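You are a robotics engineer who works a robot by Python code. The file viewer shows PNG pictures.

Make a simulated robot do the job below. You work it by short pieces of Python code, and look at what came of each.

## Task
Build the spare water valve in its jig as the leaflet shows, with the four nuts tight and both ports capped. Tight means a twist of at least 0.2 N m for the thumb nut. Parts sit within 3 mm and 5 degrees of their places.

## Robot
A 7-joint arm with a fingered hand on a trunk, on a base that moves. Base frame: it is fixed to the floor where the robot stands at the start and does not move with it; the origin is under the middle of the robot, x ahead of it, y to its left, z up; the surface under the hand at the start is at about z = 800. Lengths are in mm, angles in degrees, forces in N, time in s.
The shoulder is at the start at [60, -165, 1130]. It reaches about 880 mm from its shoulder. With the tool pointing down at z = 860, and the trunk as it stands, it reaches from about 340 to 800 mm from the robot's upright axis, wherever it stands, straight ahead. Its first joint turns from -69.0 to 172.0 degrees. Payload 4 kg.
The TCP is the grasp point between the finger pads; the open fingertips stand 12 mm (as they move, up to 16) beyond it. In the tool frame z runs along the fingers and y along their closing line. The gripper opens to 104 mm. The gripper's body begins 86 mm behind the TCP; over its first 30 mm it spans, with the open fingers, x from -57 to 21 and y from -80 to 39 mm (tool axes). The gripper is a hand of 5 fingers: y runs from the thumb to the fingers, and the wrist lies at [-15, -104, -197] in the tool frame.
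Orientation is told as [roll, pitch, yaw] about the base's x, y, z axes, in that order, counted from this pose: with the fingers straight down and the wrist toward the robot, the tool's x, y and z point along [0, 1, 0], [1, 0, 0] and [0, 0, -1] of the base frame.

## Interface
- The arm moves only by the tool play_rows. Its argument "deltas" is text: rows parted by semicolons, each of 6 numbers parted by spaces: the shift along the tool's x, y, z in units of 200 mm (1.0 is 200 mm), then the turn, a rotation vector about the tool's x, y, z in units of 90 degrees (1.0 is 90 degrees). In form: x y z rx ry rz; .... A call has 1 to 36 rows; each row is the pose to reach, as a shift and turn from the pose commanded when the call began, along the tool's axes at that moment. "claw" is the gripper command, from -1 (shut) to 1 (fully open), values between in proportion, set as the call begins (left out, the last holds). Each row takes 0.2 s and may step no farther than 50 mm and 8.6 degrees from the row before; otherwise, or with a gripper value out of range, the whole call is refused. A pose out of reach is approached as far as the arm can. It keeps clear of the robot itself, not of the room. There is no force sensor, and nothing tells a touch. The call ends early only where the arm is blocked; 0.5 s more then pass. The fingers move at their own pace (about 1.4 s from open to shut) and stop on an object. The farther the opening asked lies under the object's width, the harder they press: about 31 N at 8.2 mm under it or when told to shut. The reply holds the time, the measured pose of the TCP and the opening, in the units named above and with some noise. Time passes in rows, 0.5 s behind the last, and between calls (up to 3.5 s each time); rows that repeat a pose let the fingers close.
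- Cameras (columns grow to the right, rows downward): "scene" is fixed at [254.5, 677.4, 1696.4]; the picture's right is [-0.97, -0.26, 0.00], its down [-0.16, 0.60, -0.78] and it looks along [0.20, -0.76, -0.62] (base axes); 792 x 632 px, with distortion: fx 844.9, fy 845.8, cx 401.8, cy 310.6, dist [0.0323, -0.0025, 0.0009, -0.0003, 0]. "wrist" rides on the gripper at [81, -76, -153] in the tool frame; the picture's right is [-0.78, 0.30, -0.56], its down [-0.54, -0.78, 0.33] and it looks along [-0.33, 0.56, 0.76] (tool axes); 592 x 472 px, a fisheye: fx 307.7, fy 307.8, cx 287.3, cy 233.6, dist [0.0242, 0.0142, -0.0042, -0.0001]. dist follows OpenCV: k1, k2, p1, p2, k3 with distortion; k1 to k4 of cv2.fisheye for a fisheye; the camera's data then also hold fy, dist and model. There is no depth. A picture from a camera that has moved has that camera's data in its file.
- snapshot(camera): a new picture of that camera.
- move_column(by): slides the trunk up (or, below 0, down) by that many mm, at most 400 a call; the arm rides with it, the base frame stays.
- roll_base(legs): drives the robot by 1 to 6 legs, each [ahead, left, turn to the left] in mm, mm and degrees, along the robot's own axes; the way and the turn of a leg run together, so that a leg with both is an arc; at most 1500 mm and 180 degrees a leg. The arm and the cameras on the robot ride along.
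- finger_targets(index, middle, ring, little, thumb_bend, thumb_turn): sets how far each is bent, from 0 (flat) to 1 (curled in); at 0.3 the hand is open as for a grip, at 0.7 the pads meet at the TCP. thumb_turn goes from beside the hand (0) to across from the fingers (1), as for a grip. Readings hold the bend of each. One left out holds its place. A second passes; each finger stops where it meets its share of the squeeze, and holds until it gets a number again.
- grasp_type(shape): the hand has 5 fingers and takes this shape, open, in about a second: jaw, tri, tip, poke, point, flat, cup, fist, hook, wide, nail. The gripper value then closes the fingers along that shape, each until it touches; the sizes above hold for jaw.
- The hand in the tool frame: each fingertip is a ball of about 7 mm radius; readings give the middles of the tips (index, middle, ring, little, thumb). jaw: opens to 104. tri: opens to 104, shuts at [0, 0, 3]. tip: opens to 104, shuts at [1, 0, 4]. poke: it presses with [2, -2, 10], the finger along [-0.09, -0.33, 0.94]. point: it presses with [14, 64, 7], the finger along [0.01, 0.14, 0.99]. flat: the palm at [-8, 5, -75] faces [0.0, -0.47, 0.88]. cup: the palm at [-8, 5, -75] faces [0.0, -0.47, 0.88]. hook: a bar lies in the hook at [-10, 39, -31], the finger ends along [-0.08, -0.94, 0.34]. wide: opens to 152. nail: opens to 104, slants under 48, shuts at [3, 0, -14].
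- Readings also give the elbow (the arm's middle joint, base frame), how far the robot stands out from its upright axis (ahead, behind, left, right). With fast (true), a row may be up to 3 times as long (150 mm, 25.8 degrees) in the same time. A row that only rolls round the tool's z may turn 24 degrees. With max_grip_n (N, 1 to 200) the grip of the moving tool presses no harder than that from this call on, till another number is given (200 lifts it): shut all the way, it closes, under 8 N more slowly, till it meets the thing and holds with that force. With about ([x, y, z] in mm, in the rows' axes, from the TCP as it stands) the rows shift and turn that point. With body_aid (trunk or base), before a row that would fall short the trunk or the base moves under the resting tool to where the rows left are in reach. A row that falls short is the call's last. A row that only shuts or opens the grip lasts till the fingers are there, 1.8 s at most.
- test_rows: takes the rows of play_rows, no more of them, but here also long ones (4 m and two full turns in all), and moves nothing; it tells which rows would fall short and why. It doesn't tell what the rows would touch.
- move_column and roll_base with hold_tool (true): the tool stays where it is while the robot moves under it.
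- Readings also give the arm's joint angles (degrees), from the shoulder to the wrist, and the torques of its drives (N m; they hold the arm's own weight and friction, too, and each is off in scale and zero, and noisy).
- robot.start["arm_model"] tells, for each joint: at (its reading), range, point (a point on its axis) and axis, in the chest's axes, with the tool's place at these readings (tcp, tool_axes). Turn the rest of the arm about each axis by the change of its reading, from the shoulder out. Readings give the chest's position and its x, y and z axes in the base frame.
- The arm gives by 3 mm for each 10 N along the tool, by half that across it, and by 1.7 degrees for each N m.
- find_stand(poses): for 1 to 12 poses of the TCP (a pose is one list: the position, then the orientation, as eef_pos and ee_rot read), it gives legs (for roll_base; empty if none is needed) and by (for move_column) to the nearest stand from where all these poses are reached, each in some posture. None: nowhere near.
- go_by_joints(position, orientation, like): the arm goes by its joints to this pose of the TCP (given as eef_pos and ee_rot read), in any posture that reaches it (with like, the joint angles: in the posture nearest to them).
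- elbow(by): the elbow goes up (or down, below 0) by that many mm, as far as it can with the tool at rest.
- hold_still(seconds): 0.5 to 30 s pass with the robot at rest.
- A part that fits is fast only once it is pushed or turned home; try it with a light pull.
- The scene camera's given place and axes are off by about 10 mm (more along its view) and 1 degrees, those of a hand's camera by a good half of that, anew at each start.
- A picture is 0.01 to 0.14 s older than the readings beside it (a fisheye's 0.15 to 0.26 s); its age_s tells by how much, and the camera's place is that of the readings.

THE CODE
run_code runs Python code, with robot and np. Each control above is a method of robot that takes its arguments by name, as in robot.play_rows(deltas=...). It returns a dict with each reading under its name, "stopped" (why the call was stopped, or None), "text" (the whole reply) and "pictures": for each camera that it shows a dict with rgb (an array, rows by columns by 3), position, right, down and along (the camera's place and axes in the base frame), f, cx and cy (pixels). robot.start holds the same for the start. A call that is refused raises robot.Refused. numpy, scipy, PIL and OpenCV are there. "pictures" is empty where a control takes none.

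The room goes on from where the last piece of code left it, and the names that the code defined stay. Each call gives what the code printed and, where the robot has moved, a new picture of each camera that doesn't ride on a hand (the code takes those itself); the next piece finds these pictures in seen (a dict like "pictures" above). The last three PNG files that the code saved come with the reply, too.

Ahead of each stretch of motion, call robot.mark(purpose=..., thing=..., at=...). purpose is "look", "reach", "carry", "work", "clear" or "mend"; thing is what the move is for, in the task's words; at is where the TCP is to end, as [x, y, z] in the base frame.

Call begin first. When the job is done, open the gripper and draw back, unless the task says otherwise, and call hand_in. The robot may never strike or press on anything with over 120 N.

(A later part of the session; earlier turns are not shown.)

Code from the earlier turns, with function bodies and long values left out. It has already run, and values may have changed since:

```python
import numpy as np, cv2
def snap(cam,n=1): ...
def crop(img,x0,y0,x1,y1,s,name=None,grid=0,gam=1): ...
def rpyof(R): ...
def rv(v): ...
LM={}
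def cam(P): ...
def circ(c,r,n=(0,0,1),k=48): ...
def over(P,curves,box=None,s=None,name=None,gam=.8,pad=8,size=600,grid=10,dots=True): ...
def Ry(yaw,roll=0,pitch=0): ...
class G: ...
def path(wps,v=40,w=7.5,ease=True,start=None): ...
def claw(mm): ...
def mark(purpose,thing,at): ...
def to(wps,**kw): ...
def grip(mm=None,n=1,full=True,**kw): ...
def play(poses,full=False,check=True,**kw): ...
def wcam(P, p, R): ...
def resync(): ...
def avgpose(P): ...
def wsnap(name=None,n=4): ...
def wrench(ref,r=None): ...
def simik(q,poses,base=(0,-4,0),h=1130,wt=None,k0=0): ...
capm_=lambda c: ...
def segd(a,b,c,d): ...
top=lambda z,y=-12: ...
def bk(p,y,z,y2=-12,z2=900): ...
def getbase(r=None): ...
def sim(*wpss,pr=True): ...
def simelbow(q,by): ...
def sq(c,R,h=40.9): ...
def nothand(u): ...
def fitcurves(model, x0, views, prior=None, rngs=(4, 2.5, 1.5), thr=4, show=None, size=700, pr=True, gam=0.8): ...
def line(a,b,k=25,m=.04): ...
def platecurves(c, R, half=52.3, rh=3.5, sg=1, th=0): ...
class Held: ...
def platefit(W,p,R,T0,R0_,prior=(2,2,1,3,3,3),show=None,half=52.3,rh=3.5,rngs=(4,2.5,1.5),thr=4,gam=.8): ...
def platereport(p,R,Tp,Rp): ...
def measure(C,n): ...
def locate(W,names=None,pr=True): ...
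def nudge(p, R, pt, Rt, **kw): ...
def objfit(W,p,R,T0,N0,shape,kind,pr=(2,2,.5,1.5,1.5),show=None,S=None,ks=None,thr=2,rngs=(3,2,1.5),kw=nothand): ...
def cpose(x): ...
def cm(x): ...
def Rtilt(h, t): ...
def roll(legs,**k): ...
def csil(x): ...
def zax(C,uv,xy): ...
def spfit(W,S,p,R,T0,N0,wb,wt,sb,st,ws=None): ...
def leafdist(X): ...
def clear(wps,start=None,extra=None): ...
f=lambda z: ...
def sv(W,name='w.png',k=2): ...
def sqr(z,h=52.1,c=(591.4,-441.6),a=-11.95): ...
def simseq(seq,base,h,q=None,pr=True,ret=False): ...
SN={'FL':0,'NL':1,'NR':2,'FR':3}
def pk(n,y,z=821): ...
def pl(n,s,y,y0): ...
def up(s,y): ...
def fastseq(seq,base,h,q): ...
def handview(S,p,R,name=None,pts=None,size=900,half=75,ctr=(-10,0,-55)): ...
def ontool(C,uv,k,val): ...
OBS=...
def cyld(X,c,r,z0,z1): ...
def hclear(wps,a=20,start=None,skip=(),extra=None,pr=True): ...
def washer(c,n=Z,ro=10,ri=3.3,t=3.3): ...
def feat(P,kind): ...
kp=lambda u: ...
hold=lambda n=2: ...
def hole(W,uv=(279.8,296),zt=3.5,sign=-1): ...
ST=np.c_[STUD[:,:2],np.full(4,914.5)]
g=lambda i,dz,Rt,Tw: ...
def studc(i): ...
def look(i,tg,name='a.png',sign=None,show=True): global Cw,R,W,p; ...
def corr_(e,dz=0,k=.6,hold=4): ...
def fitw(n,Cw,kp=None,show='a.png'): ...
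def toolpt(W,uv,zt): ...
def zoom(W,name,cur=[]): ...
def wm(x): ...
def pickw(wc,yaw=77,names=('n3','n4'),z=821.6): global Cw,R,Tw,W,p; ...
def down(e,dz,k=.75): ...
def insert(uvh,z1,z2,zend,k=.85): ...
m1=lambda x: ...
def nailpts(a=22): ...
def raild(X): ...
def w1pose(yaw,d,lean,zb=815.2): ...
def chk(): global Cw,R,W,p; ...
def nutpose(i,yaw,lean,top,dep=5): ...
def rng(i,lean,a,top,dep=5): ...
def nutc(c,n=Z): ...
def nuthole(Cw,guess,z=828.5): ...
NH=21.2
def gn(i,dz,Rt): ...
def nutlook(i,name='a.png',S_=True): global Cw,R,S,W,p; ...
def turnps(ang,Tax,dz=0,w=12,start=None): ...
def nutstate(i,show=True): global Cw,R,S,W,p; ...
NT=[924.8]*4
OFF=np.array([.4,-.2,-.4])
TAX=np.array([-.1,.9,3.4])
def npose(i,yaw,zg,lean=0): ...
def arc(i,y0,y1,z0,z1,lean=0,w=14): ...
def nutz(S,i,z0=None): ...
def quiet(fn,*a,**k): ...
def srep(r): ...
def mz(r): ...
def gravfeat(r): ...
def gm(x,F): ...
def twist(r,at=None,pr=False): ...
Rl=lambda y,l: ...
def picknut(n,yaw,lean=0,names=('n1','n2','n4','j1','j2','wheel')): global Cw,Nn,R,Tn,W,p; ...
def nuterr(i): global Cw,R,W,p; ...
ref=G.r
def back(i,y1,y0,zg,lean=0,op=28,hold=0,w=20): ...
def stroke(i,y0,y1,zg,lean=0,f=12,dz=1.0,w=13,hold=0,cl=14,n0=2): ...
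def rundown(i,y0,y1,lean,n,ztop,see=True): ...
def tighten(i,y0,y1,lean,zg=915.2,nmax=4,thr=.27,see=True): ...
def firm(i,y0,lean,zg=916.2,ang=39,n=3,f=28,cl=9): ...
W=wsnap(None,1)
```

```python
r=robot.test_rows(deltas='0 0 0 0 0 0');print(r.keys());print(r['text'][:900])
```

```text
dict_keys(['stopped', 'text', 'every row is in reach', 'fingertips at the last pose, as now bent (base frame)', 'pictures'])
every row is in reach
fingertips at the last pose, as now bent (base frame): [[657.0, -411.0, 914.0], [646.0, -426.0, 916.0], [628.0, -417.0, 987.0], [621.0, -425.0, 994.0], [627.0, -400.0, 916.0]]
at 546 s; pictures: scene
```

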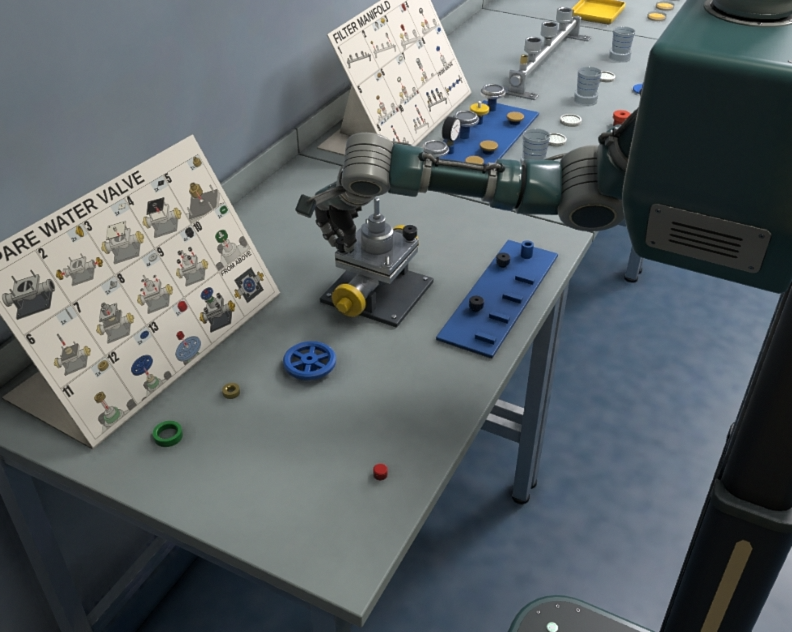

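```python
r=robot.hold_still(seconds=1.0);G.r=r;print(r['time_s'],srep(r),twist(r),r['joint torques'],r['fingertips'])
```

```text
546.7 t 547 w 15.2 e [ 0.5  0.5 -1.5] rot [-0.1 -0.1  0.1] tq [-1.24, 0.09, 0.19] tips [[9, 14], [-9, 16], [1, -16]] (np.float64(0.28), np.float64(0.05), [1.0, -2.0, 1.0]) [14.39, 3.88, 4.69, 6.67, -1.24, 0.09, 0.19] [[9.4, 14.2, 2.3], [-8.9, 15.6, 4.7], [-24.8, -5.5, -66.3], [-37.2, -4.8, -70.7], [0.8, -16.3, 2.4]]
at 547 s; pictures: scene
```

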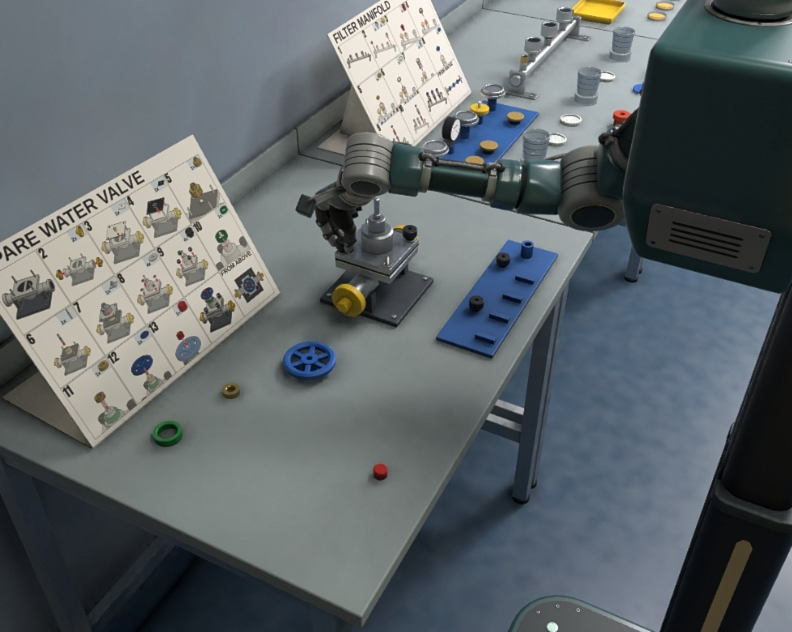

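```python
mark('clear','thumb nut',[640,-410,1005])
OBS['FLn']=(ST[0][:2],12,900,921.3)
G.op=OFF.copy();G.oR=np.eye(3)
Rc=G.cR.copy();c=G.cp+OFF
pt=np.r_[LM['n4'][:2],821.8]-Ry(75)@np.r_[-.3,1.5,3.4]
wps=[(c+[0,0,25],Rc),(np.r_[640,-410,1008],Rl(-25,-6)),(np.r_[540,-480,1012],Rl(15,0)),(np.r_[420,-555,925],Ry(62)),(pt+[0,0,55],Ry(75)),(pt+[0,0,27],Ry(75))]
hclear(wps,a=24,skip=('FLn','FL'));sim(wps)
hclear([(pt,Ry(75))],a=24,start=wps[-1],skip=('n4',))
b,h=getbase()
simseq([('n4',wps+[(pt,Ry(75))]),('FR',[(np.r_[410,-565,900],Ry(75)),(np.r_[600,-520,965],Ry(75)),npose(3,75,918)]),('turn',arc(3,75,-25,918,918)),('back',arc(3,-25,75,918,918))],b,h)
for a_ in (17,21.3): hclear([(a+OFF,b) for a,b in arc(3,74,-24,915.3,915.3)],a=a_,start=npose(3,74,915.3),skip=list(SN))
```

```text
clearance [(np.float64(9.6), 'sp2', 'ix', [570, -459, 1011]), (np.float64(15.7), 'n4', 'md', [393, -572, 852]), (np.float64(19.2), 'holder', 'th', [393, -572, 852])]
  0      [6, 52, -14, 65, 93, -80, -108] margin j6 29  elbz 1093 sp 198 elb [113, -542, 1164]
  clearance [(np.float64(9.1), 'holder', 'th', [393, -572, 825]), (np.float64(84.4), 'n2', 'md', [393, -572, 825]), (np.float64(112.6), 'NRn', 'lt', [393, -572, 832])]
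  n4     [9, 49, -15, 60, 92, -79, -112] margin j6 29  elbz 1093 sp 198 elb [125, -532, 1152]
  FR     [47, 30, -29, 39, 79, -85, -99] margin j6 25  elbz 1167 sp 197 elb [318, -480, 1185]
  turn   [18, 28, -14, 87, 15, -65, 27] margin j6 34  elbz 1091 sp 149 elb [202, -447, 1091]
  back   [48, 30, -31, 39, 80, -85, -99] margin j6 30  elbz 1099 sp 152 elb [318, -482, 1186]
  clearance [(np.float64(2.7), 'dome', 'th', [622, -490, 919]), (np.float64(4.4), 'dome2', 'th', [622, -490, 919]), (np.float64(10.3), 'neck', 'th', [622, -490, 919])]
  clearance [(np.float64(0.9), 'dome', 'th', [622, -490, 919]), (np.float64(3.1), 'dome2', 'th', [622, -490, 919]), (np.float64(9.4), 'neck', 'th', [622, -490, 919])]
at 547 s; pictures: none, as the robot has not moved
```

```python
wps[2]=(np.r_[540,-480,1016],Rl(15,0));wps[1]=(np.r_[638,-410,1012],Rl(-25,-6))
ps=path(wps,v=38,w=8) if False else None
grip(33,n=1,full=False,max_grip_n=20)
mark('reach','thumb nut',pt)
to(wps,v=38,w=8,hold=3)
W=wsnap('n4a',8);p,R=locate(W,['n2','n4','j1','j2','wheel']);Cw=wcam(W,p,R);print(p,rpyof(R))
S=snap('scene',10);print('NR',nutz(S,2,921.4),'FL',nutz(S,0,921))
over(Cw,nutc(LM['n4']),size=600,gam=.5,name='b.png',pad=25);
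picknut('n4',75,0,names=('n2','j1','j2','wheel'))
```

```text
t 548.2 pos [639.7, -408.9, 918.1] rot [-10.0, -0.2, -38.3] w 33.7 | meas-cmd [ 0.4 -0.1 -1.8] [-0.1 -0.2 -0.3] | q [26, 17, -30, 84, -8, -82, 49] 
t 552.5 pos [392.9, -570.7, 850.3] rot [0.0, -0.1, 74.7] w 33.5 | meas-cmd [ 0.3  0.8 -2.3] [ 0.1 -0.  -0.3] | q [6, 52, -14, 67, 93, -79, -107] 
  locate ['n2'] [ 0.07  0.6   0.68  0.04 -0.01  0.  ] res 0.34
[ 393.44 -570.37  851.15] [ 0.05 -0.22 74.73]
NR (np.float64(921.42), array([409.54, 227.95])) FL (np.float64(921.0), array([342.64, 239.58]))
nut [-1.01  0.04 -0.02]
t 554.2 pos [391.5, -572.4, 823.2] rot [-0.3, 0.2, 75.4] w 33.5 | meas-cmd [ 0.4  0.4 -3.5] [-0.  -0.2  0.1] | q [8, 49, -16, 61, 92, -78, -111] 
  locate ['n2'] [-0.08  0.37  0.4   0.02 -0.    0.01] res 0.17
err [-0.2 -0.9 -1.9]
t 554.8 pos [392.1, -572.7, 824.8] rot [-0.3, 0.2, 75.4] w 33.5 | meas-cmd [ 0.9 -0.5 -3.3] [-0.  -0.2  0.1] | q [8, 49, -15, 62, 92, -78, -111] 
t 556.5 pos [392.0, -572.8, 824.7] rot [-0.3, 0.2, 75.4] w 19.5 | meas-cmd [ 0.8 -0.6 -3.4] [-0.  -0.2  0.1] | q [8, 49, -15, 61, 92, -78, -111] 
   tips [[8.1, 15.9, 3.5], [-8.1, 16.4, 4.4], [-23.7, -7.2, -63.2], [-36.6, -7.3, -67.6], [-0.5, -16.8, 3.6]] bend [0.63, 0.63, 1.0, 1.0, 0.62, 1.0] tq [7.87, 13.81, 5.4, 4.14, 0.8, -0.4, -0.02]
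  locate ['n2', 'wheel'] [ 0.08  0.14  0.39  0.02 -0.01 -0.06] res 0.92
moved [-0.6 -2.2  0. ] in hand [ 0.45  0.54 -3.81] [283.55 292.3 ]
at 557 s; pictures: scene, b.png, a.png
```

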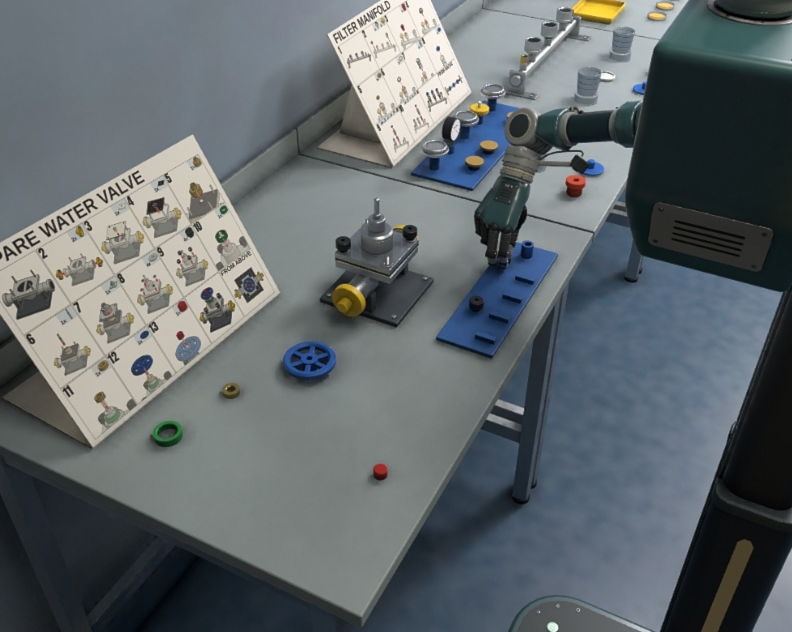

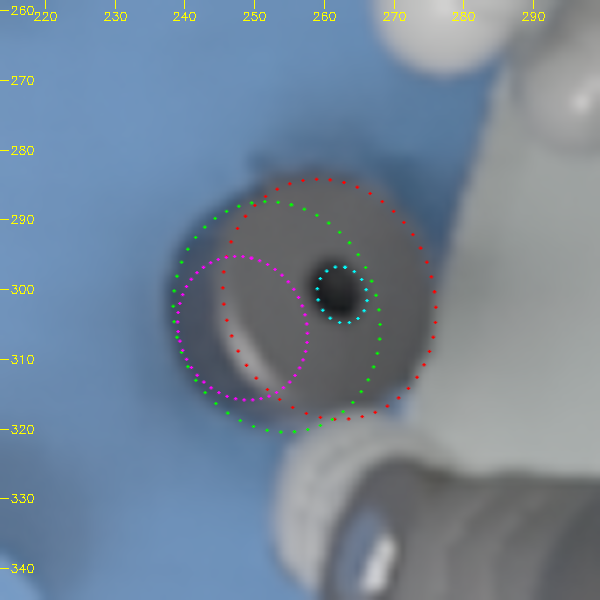

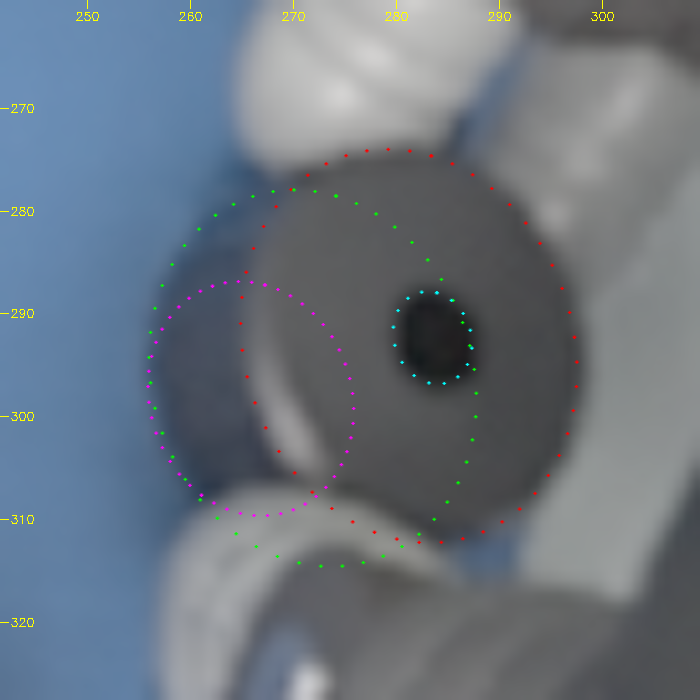

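```python
mark('carry','thumb nut',[623,-490,922])
G.op=OFF.copy();G.oR=np.eye(3)
Rt=Ry(75)
wps=[(G.cp+[0,0,28],G.cR),(np.r_[480,-560,935],Rt),(np.r_[590,-535,962],Rt),(gn(3,30,Rt)+[0,-14,0],Rt),(gn(3,24,Rt),Rt),(gn(3,5,Rt),Rt)]
hclear(wps,a=18,skip=('n4',),extra=circ(Tn-NH*Nn,8));sim(wps)
to(wps,v=34,w=7,hold=4,full=True)
del OBS['n4'];LMS=['j1','j2','wheel','n2']
nutlook(3)
```

```text
clearance [(np.float64(7.4), 'FR', 'part', [623, -491, 937]), (np.float64(9.3), 'dome', 'ix', [623, -491, 937]), (np.float64(11.2), 'dome2', 'ix', [623, -491, 937])]
  0      [47, 31, -29, 42, 79, -86, -96] margin j6 24  elbz 1167 sp 207 elb [314, -486, 1187]
t 560.7 pos [623.6, -492.3, 937.0] rot [-0.4, -0.2, 74.9] w 19.5 | meas-cmd [ 0.7 -1.7 -0.3] [ 0.1 -0.4 -0.1] | q [46, 31, -27, 44, 78, -86, -95] 
   tips [[8.1, 15.9, 3.5], [-8.1, 16.4, 4.4], [-24.9, -4.5, -66.0], [-36.5, -5.0, -71.5], [-0.5, -16.8, 3.6]] bend [0.63, 0.63, 1.0, 1.0, 0.62, 1.0] tq [16.83, 6.51, 4.12, 4.68, 0.77, -0.15, -0.06]
  locate ['j1', 'j2', 'wheel', 'n2'] [ 0.37 -0.3   0.23 -0.03  0.02 -0.05] res 0.68
foot - stud [ 0.06 -1.93  5.19] top z 940.9 axis [-0.2 -0.2]
at 561 s; pictures: scene, a.png
```

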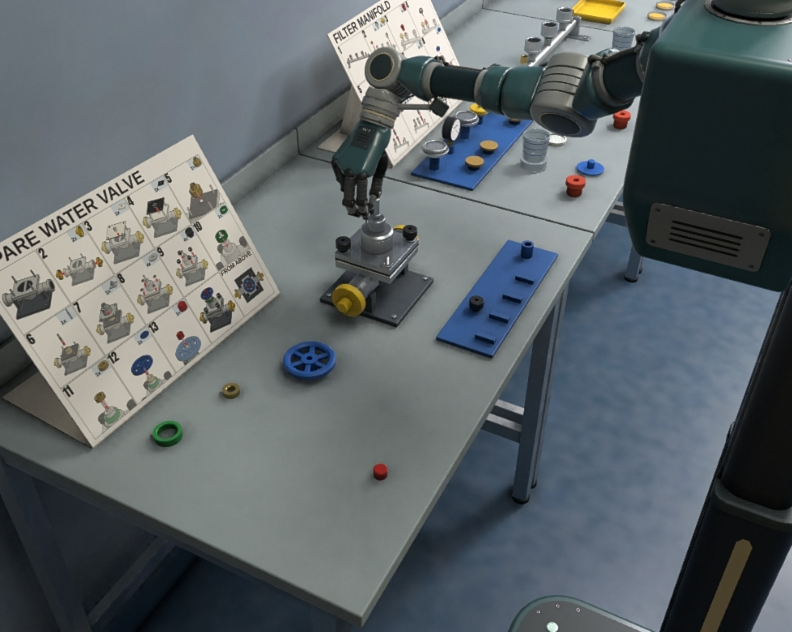

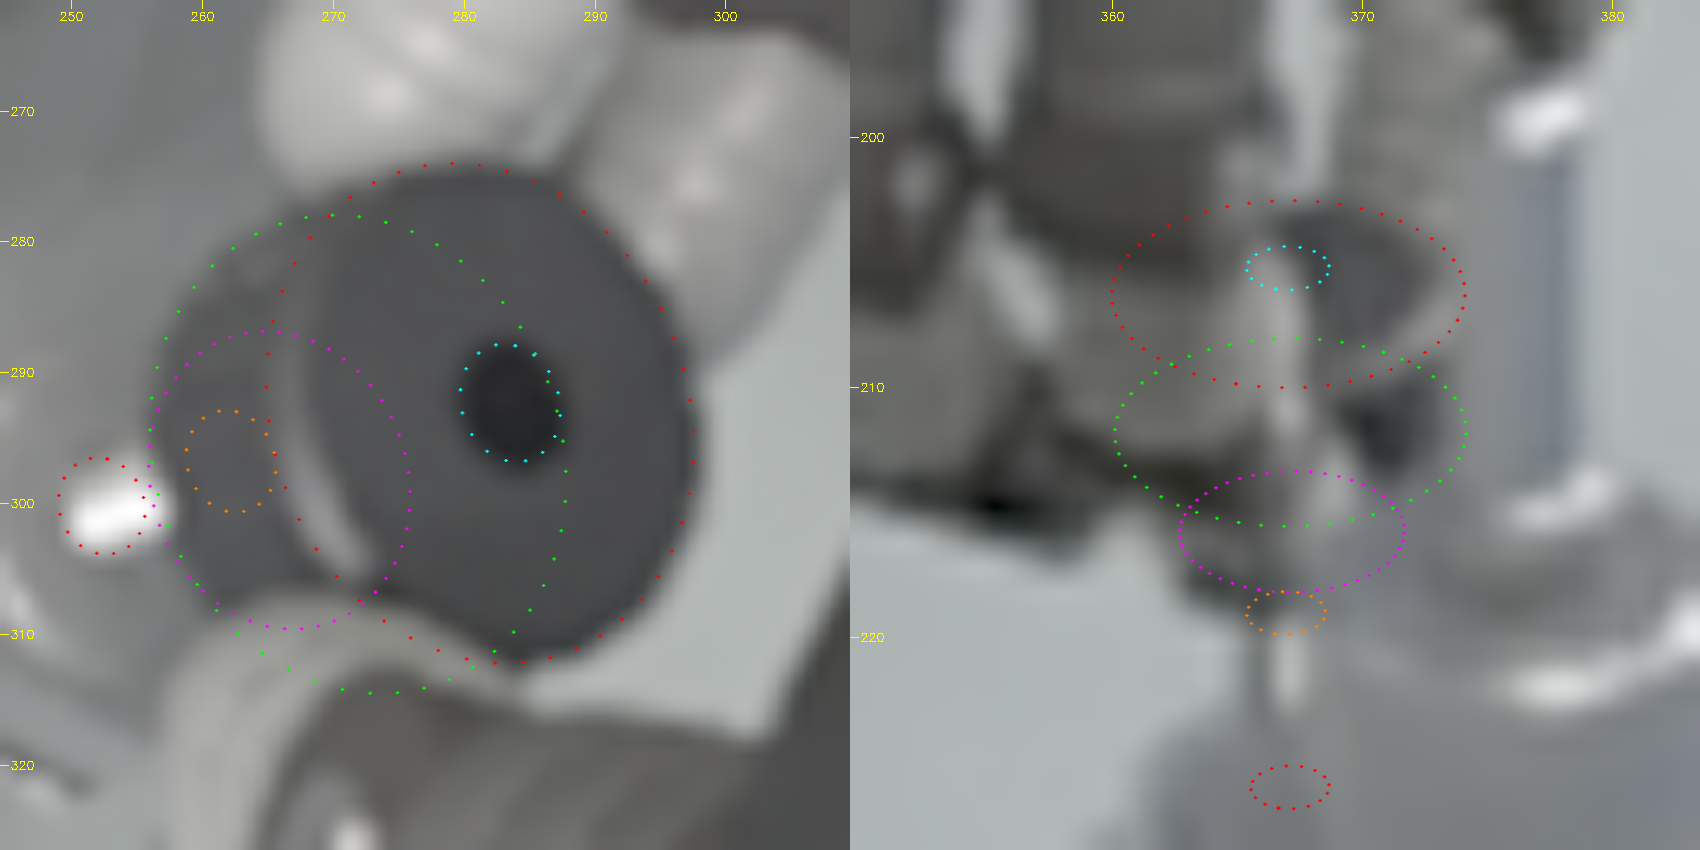

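```python
def seat(i):
    global ref
    e=p+R@(Tn-NH*Nn)-ST[i]
    for k in range(3):
        dz=max(e[2]-1.8,0);c0=G.cp-np.r_[e[:2]*.62,0];play([(c0-[0,0,z],G.cR) for z in (dz*.4,dz,dz,dz,dz,dz)])
        e=nuterr(i)
        if np.hypot(*e[:2])<.9: break
    ref=G.r
    if np.hypot(*e[:2])<.9:
        c0=G.cp-np.r_[e[:2]*.6,0];D=e[2]+12.6
        play([(c0-[0,0,z],G.cR) for z in (1,2.5,4.5,7,10,D-2,D,D,D,D,D)],full=True);print(wrench(ref))
    nutlook(i)
seat(3)
```

```text
t 562.1 pos [624.9, -489.3, 932.0] rot [-0.4, -0.2, 74.9] w 18.5 | meas-cmd [ 2.   0.1 -1.9] [ 0.1 -0.4 -0.1] | q [46, 31, -27, 44, 78, -86, -96] 
  foot-stud [0.5  1.01 0.58] hole px [0.2 0.4]
t 563.4 pos [624.8, -489.4, 932.0] rot [-0.4, -0.2, 74.9] w 18.0 | meas-cmd [ 2.2  0.6 -1.9] [ 0.1 -0.4 -0.1] | q [46, 31, -27, 43, 78, -86, -96] 
  foot-stud [0.35 1.   0.66] hole px [0.2 0.4]
t 564.9 pos [623.4, -489.5, 930.0] rot [-0.4, -0.2, 74.9] w 17.7 | meas-cmd [ 1.   1.1 -3.9] [ 0.1 -0.4 -0.1] | q [46, 31, -27, 43, 78, -86, -96] 
  foot-stud [-0.02  0.06  0.04] hole px [0.2 0.4]
t 567.3 pos [623.6, -491.3, 921.5] rot [-0.3, -0.4, 74.9] w 19.2 | meas-cmd [ 1.2 -0.6  0.2] [ 0.3 -0.4 -0.1] | q [47, 30, -28, 40, 77, -85, -98] 
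   tips [[9.2, 16.4, 3.3], [-9.8, 15.2, 4.1], [-24.5, -4.0, -65.0], [-37.3, -4.4, -70.2], [1.2, -16.2, 2.9]] bend [0.64, 0.64, 1.0, 1.0, 0.63, 1.0] tq [15.64, 6.09, 3.41, 4.83, 0.51, 0.19, -0.05]
(array([ 1. , -0.2, -2.8]), array([-0.01,  0.  , -0.  ]))
  locate ['j1', 'j2', 'wheel', 'n2'] [-0.09  0.17  0.4  -0.01  0.05 -0.05] res 0.65
foot - stud [ -0.06  -0.43 -10.08] top z 925.6 axis [-0.1 -0.4]
at 567 s; pictures: scene, a.png
```

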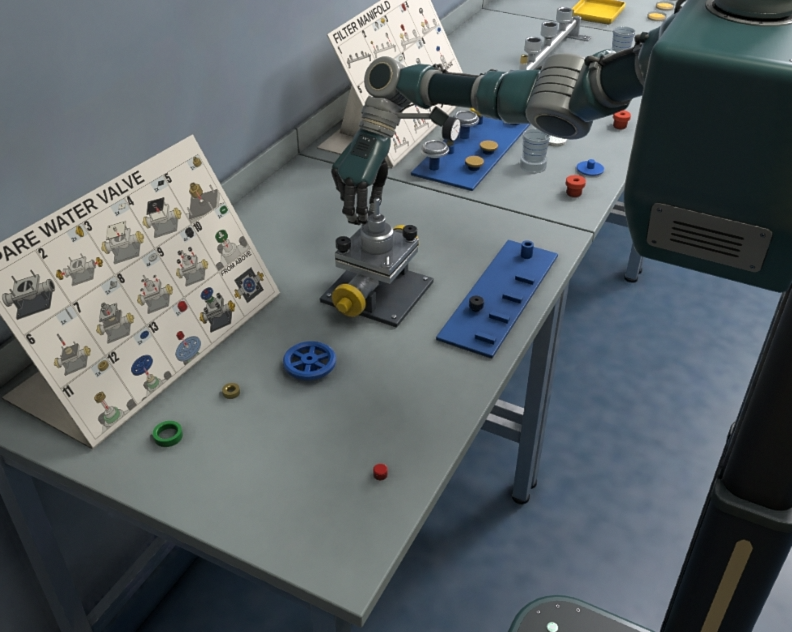

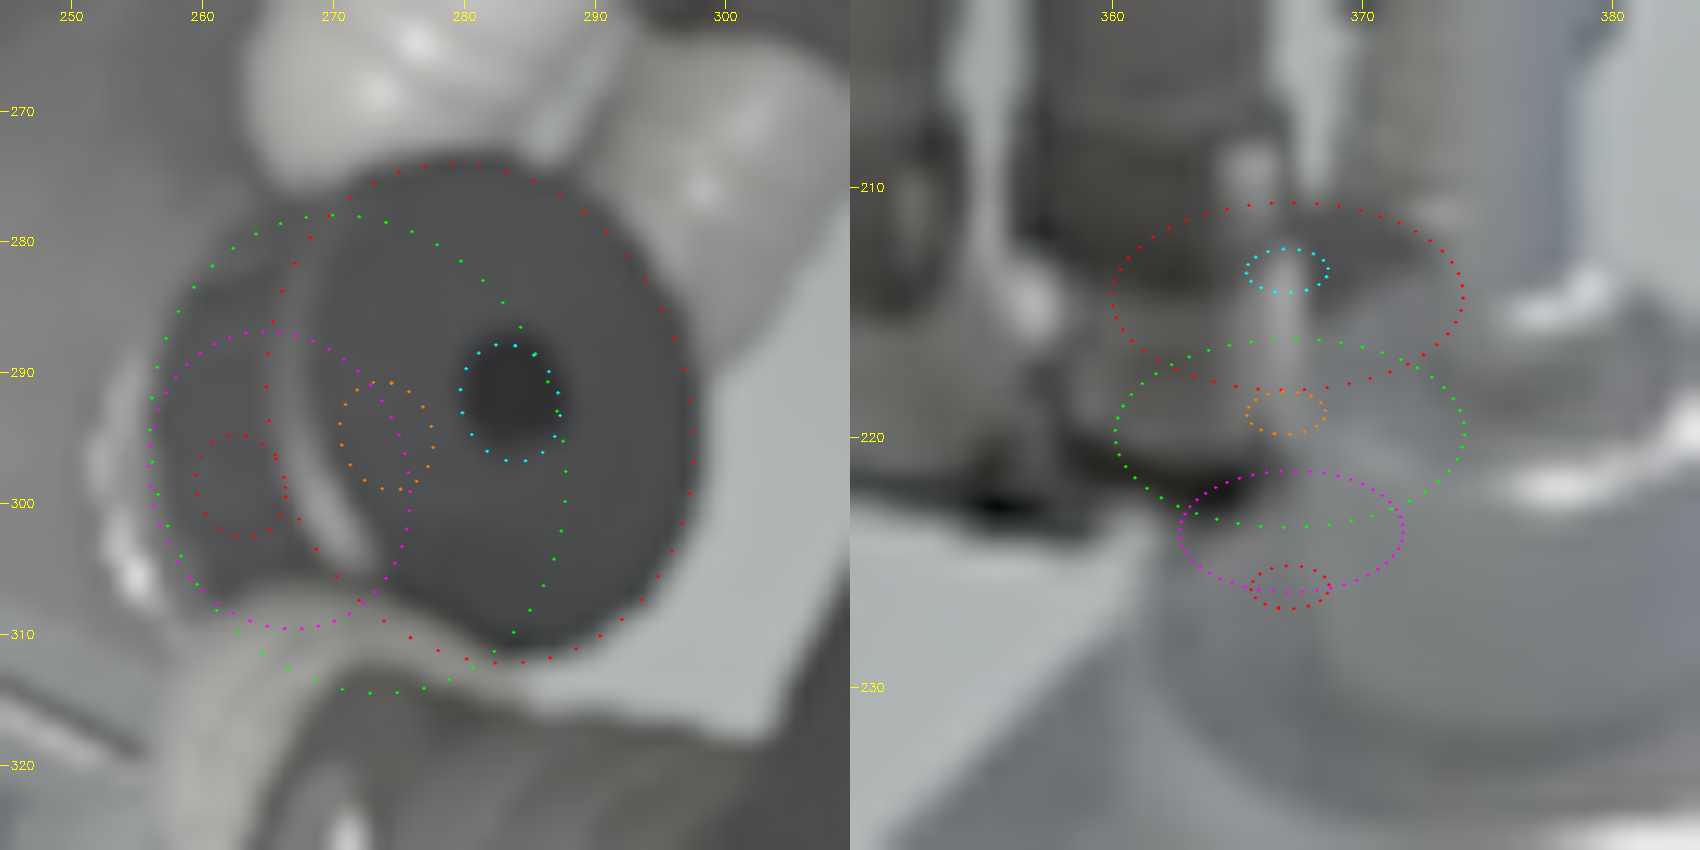

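```python
mark('work','thumb nut',[623,-490,918])
NT[3]=925.2
Tax=R.T@(np.r_[ST[3][:2],p[2]-3]-p);print(Tax)
st_=(G.cp-[0,0,1.2],G.cR)
ps=turnps(-95,Tax,-.6,w=8.3,start=st_)
r=play([st_]+ps,full=True);print(twist(r))
S=snap('scene',8);print(nutz(S,3));S3a=S
W=wsnap(None,4);p,R=locate(W,LMS);over(cam(S),nutc(np.r_[ST[3][:2],925]),box=(350,195,390,235),size=700,name='a.png',gam=.6)
r=back(3,-20,76,918.6);print(twist(r))
```

```text
[0.52 1.1  3.  ]
t 570.4 pos [623.0, -489.3, 920.7] rot [0.3, -0.3, -19.9] w 19.1 | meas-cmd [2.  0.3 1.2] [ 0.2 -0.4  0.1] | q [18, 29, -16, 86, 19, -62, 23] 
   tips [[9.2, 16.4, 3.3], [-9.8, 15.2, 4.1], [-24.5, -4.0, -65.0], [-37.3, -4.4, -70.2], [-0.7, -16.8, 3.0]] bend [0.64, 0.64, 1.0, 1.0, 0.62, 1.0] tq [10.51, 5.96, 3.37, 5.13, -0.2, 0.36, -0.01]
(np.float64(0.02), np.float64(0.05), [-1.0, -0.0, -1.0])
(np.float64(924.95), array([366.58, 213.84]))
t 573.1 pos [623.4, -490.4, 920.7] rot [-0.5, -0.3, 76.0] w 27.1 | meas-cmd [ 1.1  0.3 -1.7] [ 0.2 -0.6 -0. ] | q [48, 31, -32, 40, 82, -84, -99] 
(np.float64(0.03), np.float64(0.05), [-0.0, -0.0, -0.0])
at 573 s; pictures: scene, a.png
```

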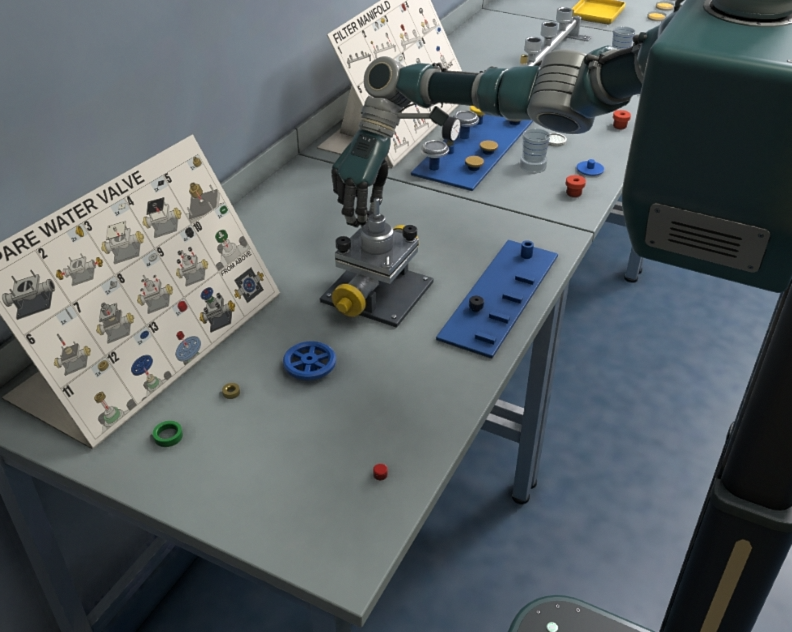

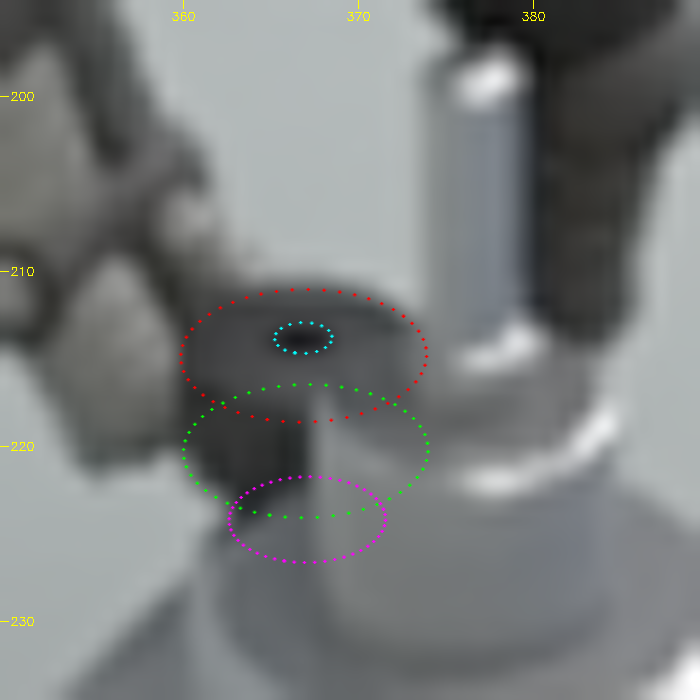

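```python
def rundown(i,y0,y1,lean,n,ztop,see='end',zend=None):
    for k in range(n):
        zg=ztop-6.0
        r=quiet(stroke,i,y0,y1,zg,lean,f=13,dz=.6,w=17);tw=twist(r);ztop-=abs(y1-y0)/360*.93
        s=nutz(snap('scene',4),i,ztop) if see=='end' else ''
        quiet(back,i,y1,y0,ztop-6.0,lean)
        if see=='start': s=nutz(snap('scene',4),i,ztop)
        print(k,'t %.0f'%r['time_s'],'w',r['gripper_width'],'twist',tw[0],tw[2],'exp %.2f'%ztop,s)
        if tw[0]>.17 or np.abs(tw[2]).max()>12 or (zend and s and s[0]<zend): break
    return ztop
zt_=rundown(3,76,-20,0,14,924.95)
```

```text
0 t 576 w 17.8 twist 0.07 [0.0, -1.0, 0.0] exp 924.70 (np.float64(924.92), array([366.53, 213.86]))
1 t 581 w 18.3 twist -0.01 [-0.0, 1.0, -0.0] exp 924.45 (np.float64(924.74), array([366.57, 213.94]))
2 t 587 w 17.2 twist -0.02 [-0.0, 1.0, -0.0] exp 924.21 (np.float64(924.49), array([366.6 , 214.07]))
3 t 593 w 18.9 twist 0.11 [0.0, 2.0, 0.0] exp 923.96 (np.float64(924.35), array([366.64, 214.14]))
4 t 599 w 17.3 twist -0.05 [-0.0, 2.0, -0.0] exp 923.71 (np.float64(923.98), array([366.58, 214.32]))
5 t 605 w 18.7 twist -0.01 [1.0, 1.0, 1.0] exp 923.46 (np.float64(923.62), array([366.7, 214.5]))
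6 t 611 w 17.7 twist 0.11 [0.0, 2.0, 0.0] exp 923.21 (np.float64(923.26), array([366.64, 214.68]))
7 t 616 w 18.7 twist -0.03 [-0.0, 1.0, -0.0] exp 922.97 (np.float64(923.21), array([366.55, 214.71]))
8 t 622 w 18.1 twist 0.08 [1.0, 2.0, 1.0] exp 922.72 (np.float64(922.89), array([366.73, 214.86]))
9 t 628 w 17.4 twist 0.03 [0.0, 2.0, 0.0] exp 922.47 (np.float64(922.75), array([366.71, 214.93]))
10 t 634 w 19.5 twist 0.09 [2.0, -1.0, 1.0] exp 922.22 (np.float64(922.55), array([366.64, 215.04]))
11 t 639 w 18.3 twist 0.14 [-0.0, 2.0, -0.0] exp 921.97 (np.float64(922.24), array([366.54, 215.19]))
12 t 645 w 18.8 twist 0.09 [2.0, 3.0, 1.0] exp 921.73 (np.float64(921.92), array([366.65, 215.35]))
13 t 650 w 18.3 twist 0.08 [0.0, 3.0, 0.0] exp 921.48 (np.float64(921.9), array([366.58, 215.36]))
at 654 s; pictures: scene
```

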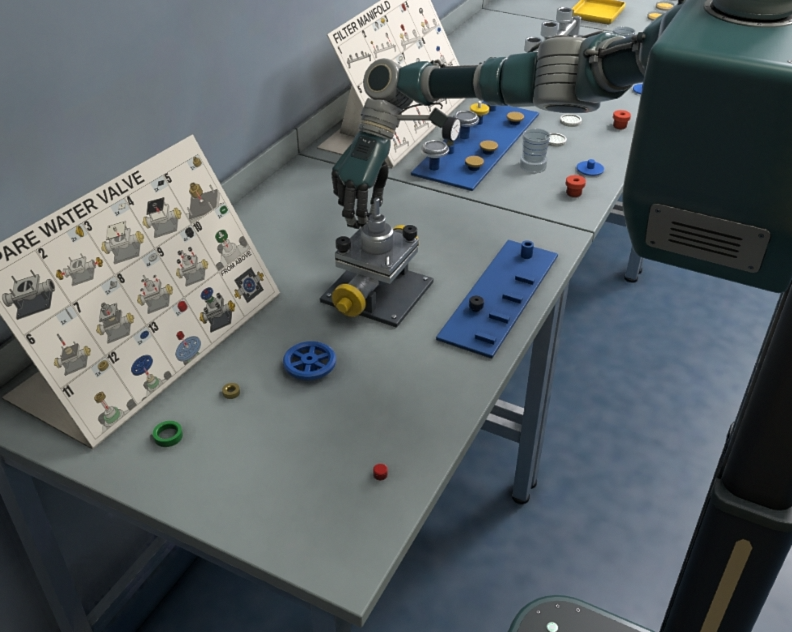

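```python
print(G.r['joint angles'])
def tighten(i,y0,y1,lean,zg=916.0,nmax=4,see='end'):
    ym=(y0+y1)/2
    for k in range(nmax):
        for j,(a,b_) in enumerate(((y0,ym),(ym,y1))):
            ps=arc(i,a,b_,zg,zg,lean,12)
            r=quiet(play,[(G.cp,G.cR)]*(3 if j==0 else 0)+ps,claw=claw(8),max_grip_n=31,fast=True,check=False);tw=twist(r);tx=r['fingertips'][4][0]
            print(k,j,srep(r),'twist',tw)
            if tw[0]>.17 and tx<-3.5 or tw[0]>.27: return b_
        if see=='end': print('    ',nutz(snap('scene',6),i,921.5))
        quiet(back,i,y1,y0,zg,lean)
        if see=='start': print('    ',nutz(snap('scene',6),i,921.3))
    return None
ye=tighten(3,76,-20,0,nmax=4);print(ye,nutz(snap('scene',8),3,921.4))
```

```text
[51.9, 34.4, -49.3, 38.8, 95.9, -78.9, -99.0]
0 0 t 661 w 14.8 e [-0.6 -0.8 -2.5] rot [ 0.3 -0.3  0. ] tq [0.27, 1.31, 0.01] tips [[9, 13], [-10, 14], [0, -13]] twist (np.float64(0.07), np.float64(0.05), [3.0, -0.0, 1.0])
0 1 t 662 w 14.0 e [ 0.1  0.2 -2.8] rot [ 0.1 -0.4 -0.2] tq [-1.13, 0.37, -0.03] tips [[10, 14], [-8, 14], [0, -13]] twist (np.float64(0.05), np.float64(0.05), [2.0, -3.0, 1.0])
     (np.float64(921.35), array([366.27, 215.64]))
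1 0 t 672 w 15.2 e [ 0.6  0.  -2.3] rot [ 0.1 -0.4 -0. ] tq [0.57, 1.25, 0.05] tips [[10, 14], [-12, 14], [-1, -15]] twist (np.float64(0.03), np.float64(0.06), [3.0, 2.0, 2.0])
1 1 t 673 w 15.1 e [ 0.2  0.8 -2. ] rot [-0.  -0.4  0.2] tq [-0.94, 0.82, 0.22] tips [[10, 13], [-12, 15], [-4, -15]] twist (np.float64(0.23), np.float64(0.05), [3.0, -1.0, 2.0])
-20 (np.float64(921.21), array([366.35, 215.7 ]))
at 673 s; pictures: scene
```

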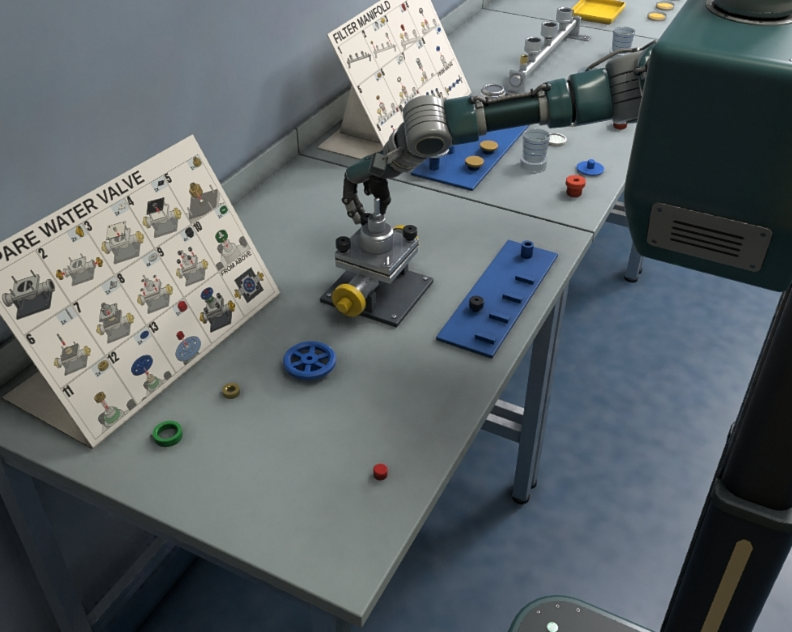

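```python
for r in G.log[-8:]: print(r['time_s'],np.round(r['joint angles']).astype(int).tolist(),r['elbow'],r['chest position'])
quiet(back,3,-20,24,916.2,0)
tw=firm(3,24,0,zg=916.2,ang=44,n=4,f=31,cl=8);print(G.r['joint angles'],nutz(snap('scene',8),3,921.4))
```

```text
647.9 [52, 34, -49, 39, 96, -79, -99] [314.4, -499.5, 1203.4] [98.5, -107.3, 1373.9]
650.5 [28, 44, -40, 87, 26, -55, 42] [203.4, -525.8, 1155.4] [96.8, -107.7, 1372.0]
654.0 [52, 34, -49, 39, 96, -79, -99] [314.2, -499.2, 1205.7] [97.4, -107.0, 1373.1]
660.9 [38, 49, -50, 72, 82, -45, -36] [221.0, -550.2, 1195.4] [96.0, -107.2, 1372.9]
662.4 [30, 46, -46, 87, 27, -54, 46] [206.1, -532.8, 1167.7] [97.1, -106.3, 1372.8]
669.2 [53, 35, -54, 38, 100, -78, -100] [315.8, -501.1, 1208.1] [97.4, -106.3, 1374.2]
671.9 [41, 50, -56, 72, 85, -42, -35] [227.4, -552.4, 1205.2] [95.7, -108.5, 1374.5]
673.3 [34, 48, -52, 87, 28, -52, 49] [214.0, -541.9, 1184.2] [95.9, -105.8, 1373.7]
t 678 w 13.4 e [ 1.6  1.6 -2.2] rot [ 0.4 -0.5  0. ] tq [-1.39, 0.08, 0.01] tips [[10, 12], [-7, 16], [-7, -15]] twist (np.float64(0.15), np.float64(0.05), [2.0, -5.0, 1.0])
[35.1, 48.5, -53.6, 86.4, 28.9, -51.6, 50.5] (np.float64(921.11), array([366.37, 215.76]))
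at 678 s; pictures: scene
```

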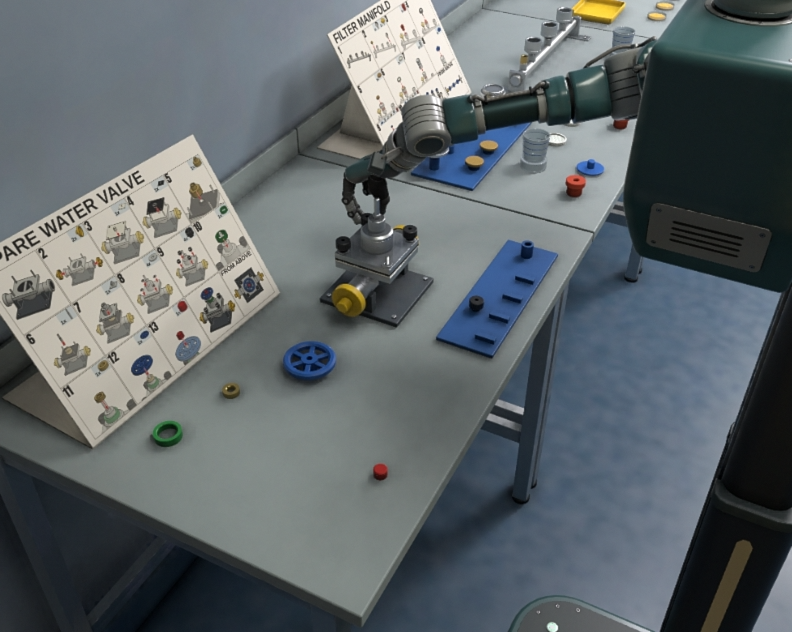

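```python
def npose2(i,yaw,zg,lean=0,tx=-6.5):
    Rt=Ry(yaw)@rv([0,lean,0]);return np.r_[ST[i][:2],zg]-Rt@np.r_[tx,.0,3.4]-OFF,Rt
def firm2(i,ycur,y0,lean,zg=916.2,ang=40,n=3,tx=-6.5):
    m=max(2,int(np.ceil(abs(y0-ycur)/18+.5)));ps=[]
    for s in np.linspace(0,1,m+1)[1:]:
        a,_=npose(i,ycur+(y0-ycur)*s,zg,lean);b_,Rr=npose2(i,ycur+(y0-ycur)*s,zg,lean,tx);ps.append((a+(b_-a)*s**2,Rr))
    tw=[npose2(i,y0-ang*s,zg,lean,tx) for s in np.linspace(0,1,n+1)]
    hclear([(a+OFF,b) for a,b in ps],a=22,start=(G.cp+OFF,G.cR),skip=list(SN)+[list(SN)[i]+'n']);hclear([(a+OFF,b) for a,b in tw],a=17,start=(tw[0][0]+OFF,tw[0][1]),skip=list(SN)+[list(SN)[i]+'n'])
    quiet(play,[(G.cp,G.cR)]+ps,claw=claw(30),max_grip_n=20,fast=True,check=False)
    r=quiet(play,[tw[0]]*2+tw[1:],claw=claw(9),max_grip_n=31,fast=True,check=False)
    global TAX
    T0=TAX;TAX=np.r_[tx,0,3.4];t_=twist(r);TAX=T0
    print(srep(r),'twist',t_);P_=r['pictures'].get('wrist')
    r2=quiet(play,[(G.cp,G.cR)],claw=claw(31),max_grip_n=20,check=False)
    return t_[0],P_
tw,P_=firm2(3,-20,48,0)
if P_ is not None: crop(P_['rgb'].astype(float),245,245,325,335,8,'a.png',10,.55)
print(srep(G.r),twist(G.r))
```

```text
clearance [(np.float64(4.2), 'dome', 'th', [622, -490, 920]), (np.float64(6.9), 'dome2', 'th', [622, -490, 920]), (np.float64(13.5), 'neck', 'th', [622, -490, 920])]
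  clearance [(np.float64(9.0), 'dome', 'ix', [618, -486, 920]), (np.float64(13.0), 'dome2', 'ix', [618, -486, 920]), (np.float64(21.0), 'neck', 'ix', [618, -486, 920])]
t 684 w 5.3 e [ 4.2  7.6 -0.4] rot [ 0.6 -0.3  0.5] tq [-1.44, -0.95, -0.37] tips [[8, 7], [-8, 11], [4, -1]] twist (np.float64(0.04), np.float64(0.06), [-1.0, -11.0, -3.0])
t 685 w 31.9 e [ 1.7 -0.4 -1.3] rot [-0.1 -0.1  0.1] tq [-0.07, 0.71, -0.04] tips [[8, 21], [-9, 24], [0, -24]] (np.float64(-0.05), np.float64(0.06), [0.0, 0.0, 0.0])
at 685 s; pictures: scene
```

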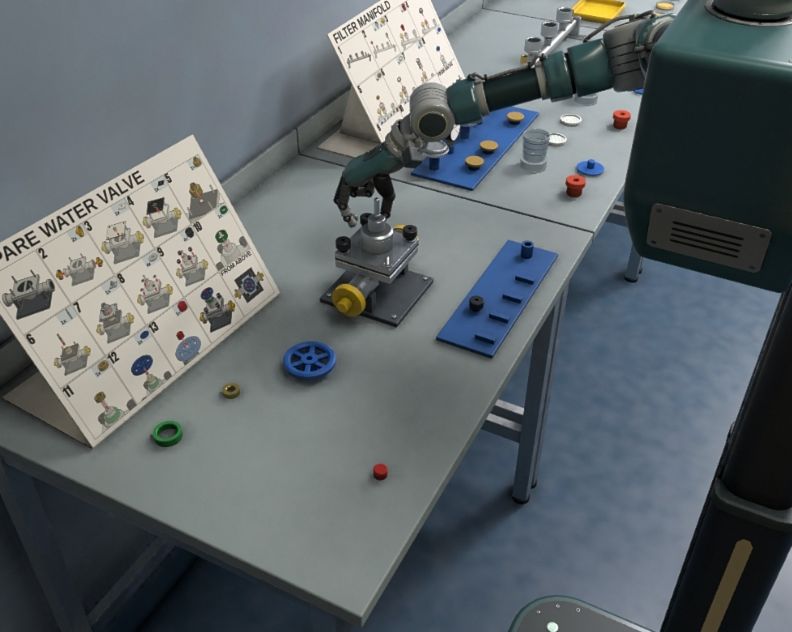

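```python
def brisk(i,ycur,y0,lean,zg=916.2,ang=50,n=2,rel=True):
    m=max(2,int(np.ceil(abs(y0-ycur)/18+.5)));c0=G.cp.copy();a0,_=npose(i,ycur,zg,lean)
    ps=[(npose(i,ycur+(y0-ycur)*s,zg,lean)[0]+(c0-a0)*(1-s),npose(i,ycur+(y0-ycur)*s,zg,lean)[1]) for s in np.linspace(0,1,m+1)[1:]]
    tw=[npose(i,y0-ang*s,zg,lean) for s in np.linspace(0,1,n+1)]
    quiet(play,([(G.cp,G.cR)] if G.r['gripper_width']<25 else [])+ps,claw=claw(28),max_grip_n=20,fast=True,check=False)
    r=quiet(play,[tw[0]]*2+tw[1:],claw=claw(9),max_grip_n=31,fast=True,check=False);t_=twist(r);print(srep(r),'twist',t_)
    if rel: r2=quiet(play,[(G.cp,G.cR)],claw=claw(31),max_grip_n=20,check=False);print('   released',srep(r2),twist(r2))
    return t_[0]
tw=brisk(3,8,45,0);print(nutz(snap('scene',8),3,921.2))
```

```text
t 688 w 15.2 e [ 1.4 -1.3 -2.2] rot [ 0.1 -0.4  0.3] tq [0.08, 1.16, 0.28] tips [[9, 14], [-9, 14], [-9, -14]] twist (np.float64(0.22), np.float64(0.05), [1.0, 2.0, 1.0])
   released t 690 w 32.4 e [ 0.9  0.  -0.7] rot [-0.1 -0.3 -0. ] tq [-0.28, 0.53, 0.02] tips [[9, 21], [-9, 23], [-1, -24]] (np.float64(0.05), np.float64(0.05), [-0.0, -0.0, -0.0])
(np.float64(921.52), array([366.57, 215.55]))
at 690 s; pictures: scene
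```

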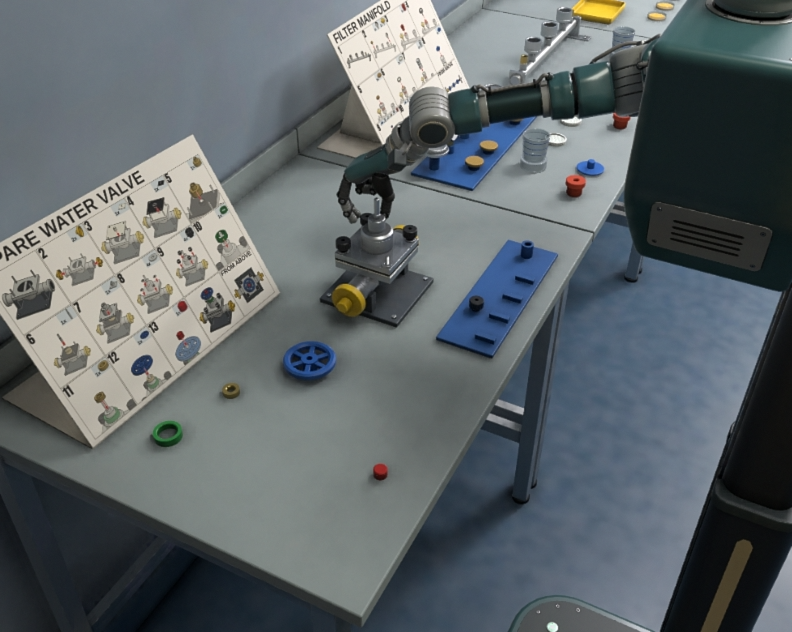

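```python
OBS['FRn']=(ST[3][:2],12,900,921.5)
G.op=OFF.copy();G.oR=np.eye(3)
c=G.cp+OFF;Rc=G.cR.copy()
pt=np.r_[LM['n2'][:2],821.8]-Rl(88,-10)@np.r_[-.3,1.2,3.4]
wps=[(c+[0,0,30],Rc),(np.r_[600,-525,965],Ry(10)),(np.r_[500,-520,960],Ry(45)),(np.r_[425,-445,905],Rl(80,-8)),(pt+[0,0,55],Rl(88,-10)),(pt+[0,0,27],Rl(88,-10))]
hclear(wps,a=23.5,skip=('FRn','FR'))
b,h=getbase()
simseq([('n2',wps+[(pt,Rl(88,-10))]),('NL',[(np.r_[420,-425,900],Rl(88,-10)),(np.r_[520,-380,960],Rl(88,-10)),npose(1,88,918,-10)]),('turn',arc(1,90,-10,918,918,-10)),('back',arc(1,-10,90,918,918,-10))],b,h)
for a_ in (17,21.3): hclear([(a+OFF,b) for a,b in arc(1,91,-9,915.3,915.3,-10)],a=a_,start=npose(1,91,915.3,-10),skip=list(SN))
```

```text
clearance [(np.float64(11.9), 'dome', 'th', [622, -490, 928]), (np.float64(14.4), 'n2', 'ix', [413, -433, 852]), (np.float64(15.0), 'dome2', 'th', [622, -490, 928])]
  n2     [16, 60, -53, 85, 106, -50, -109] margin j4 48  elbz 1202 sp 190 elb [127, -570, 1202]
  NL     [38, 48, -53, 79, 97, -64, -92] margin j4 46  elbz 1193 sp 152 elb [228, -546, 1193]
  turn   [16, 39, -38, 106, 9, -70, 40] margin j4 38  elbz 1117 sp 156 elb [171, -494, 1117]
  back   [40, 48, -56, 78, 99, -65, -94] margin j4 38  elbz 1128 sp 150 elb [233, -547, 1198]
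  clearance [(np.float64(4.6), 'dome', 'md', [559, -392, 919]), (np.float64(6.1), 'neck', 'rg', [559, -392, 919]), (np.float64(8.2), 'dome2', 'md', [559, -392, 919])]
  clearance [(np.float64(3.8), 'dome', 'md', [559, -392, 919]), (np.float64(6.1), 'neck', 'rg', [559, -392, 919]), (np.float64(7.6), 'dome2', 'md', [559, -392, 919])]
at 690 s; pictures: none, as the robot has not moved
```

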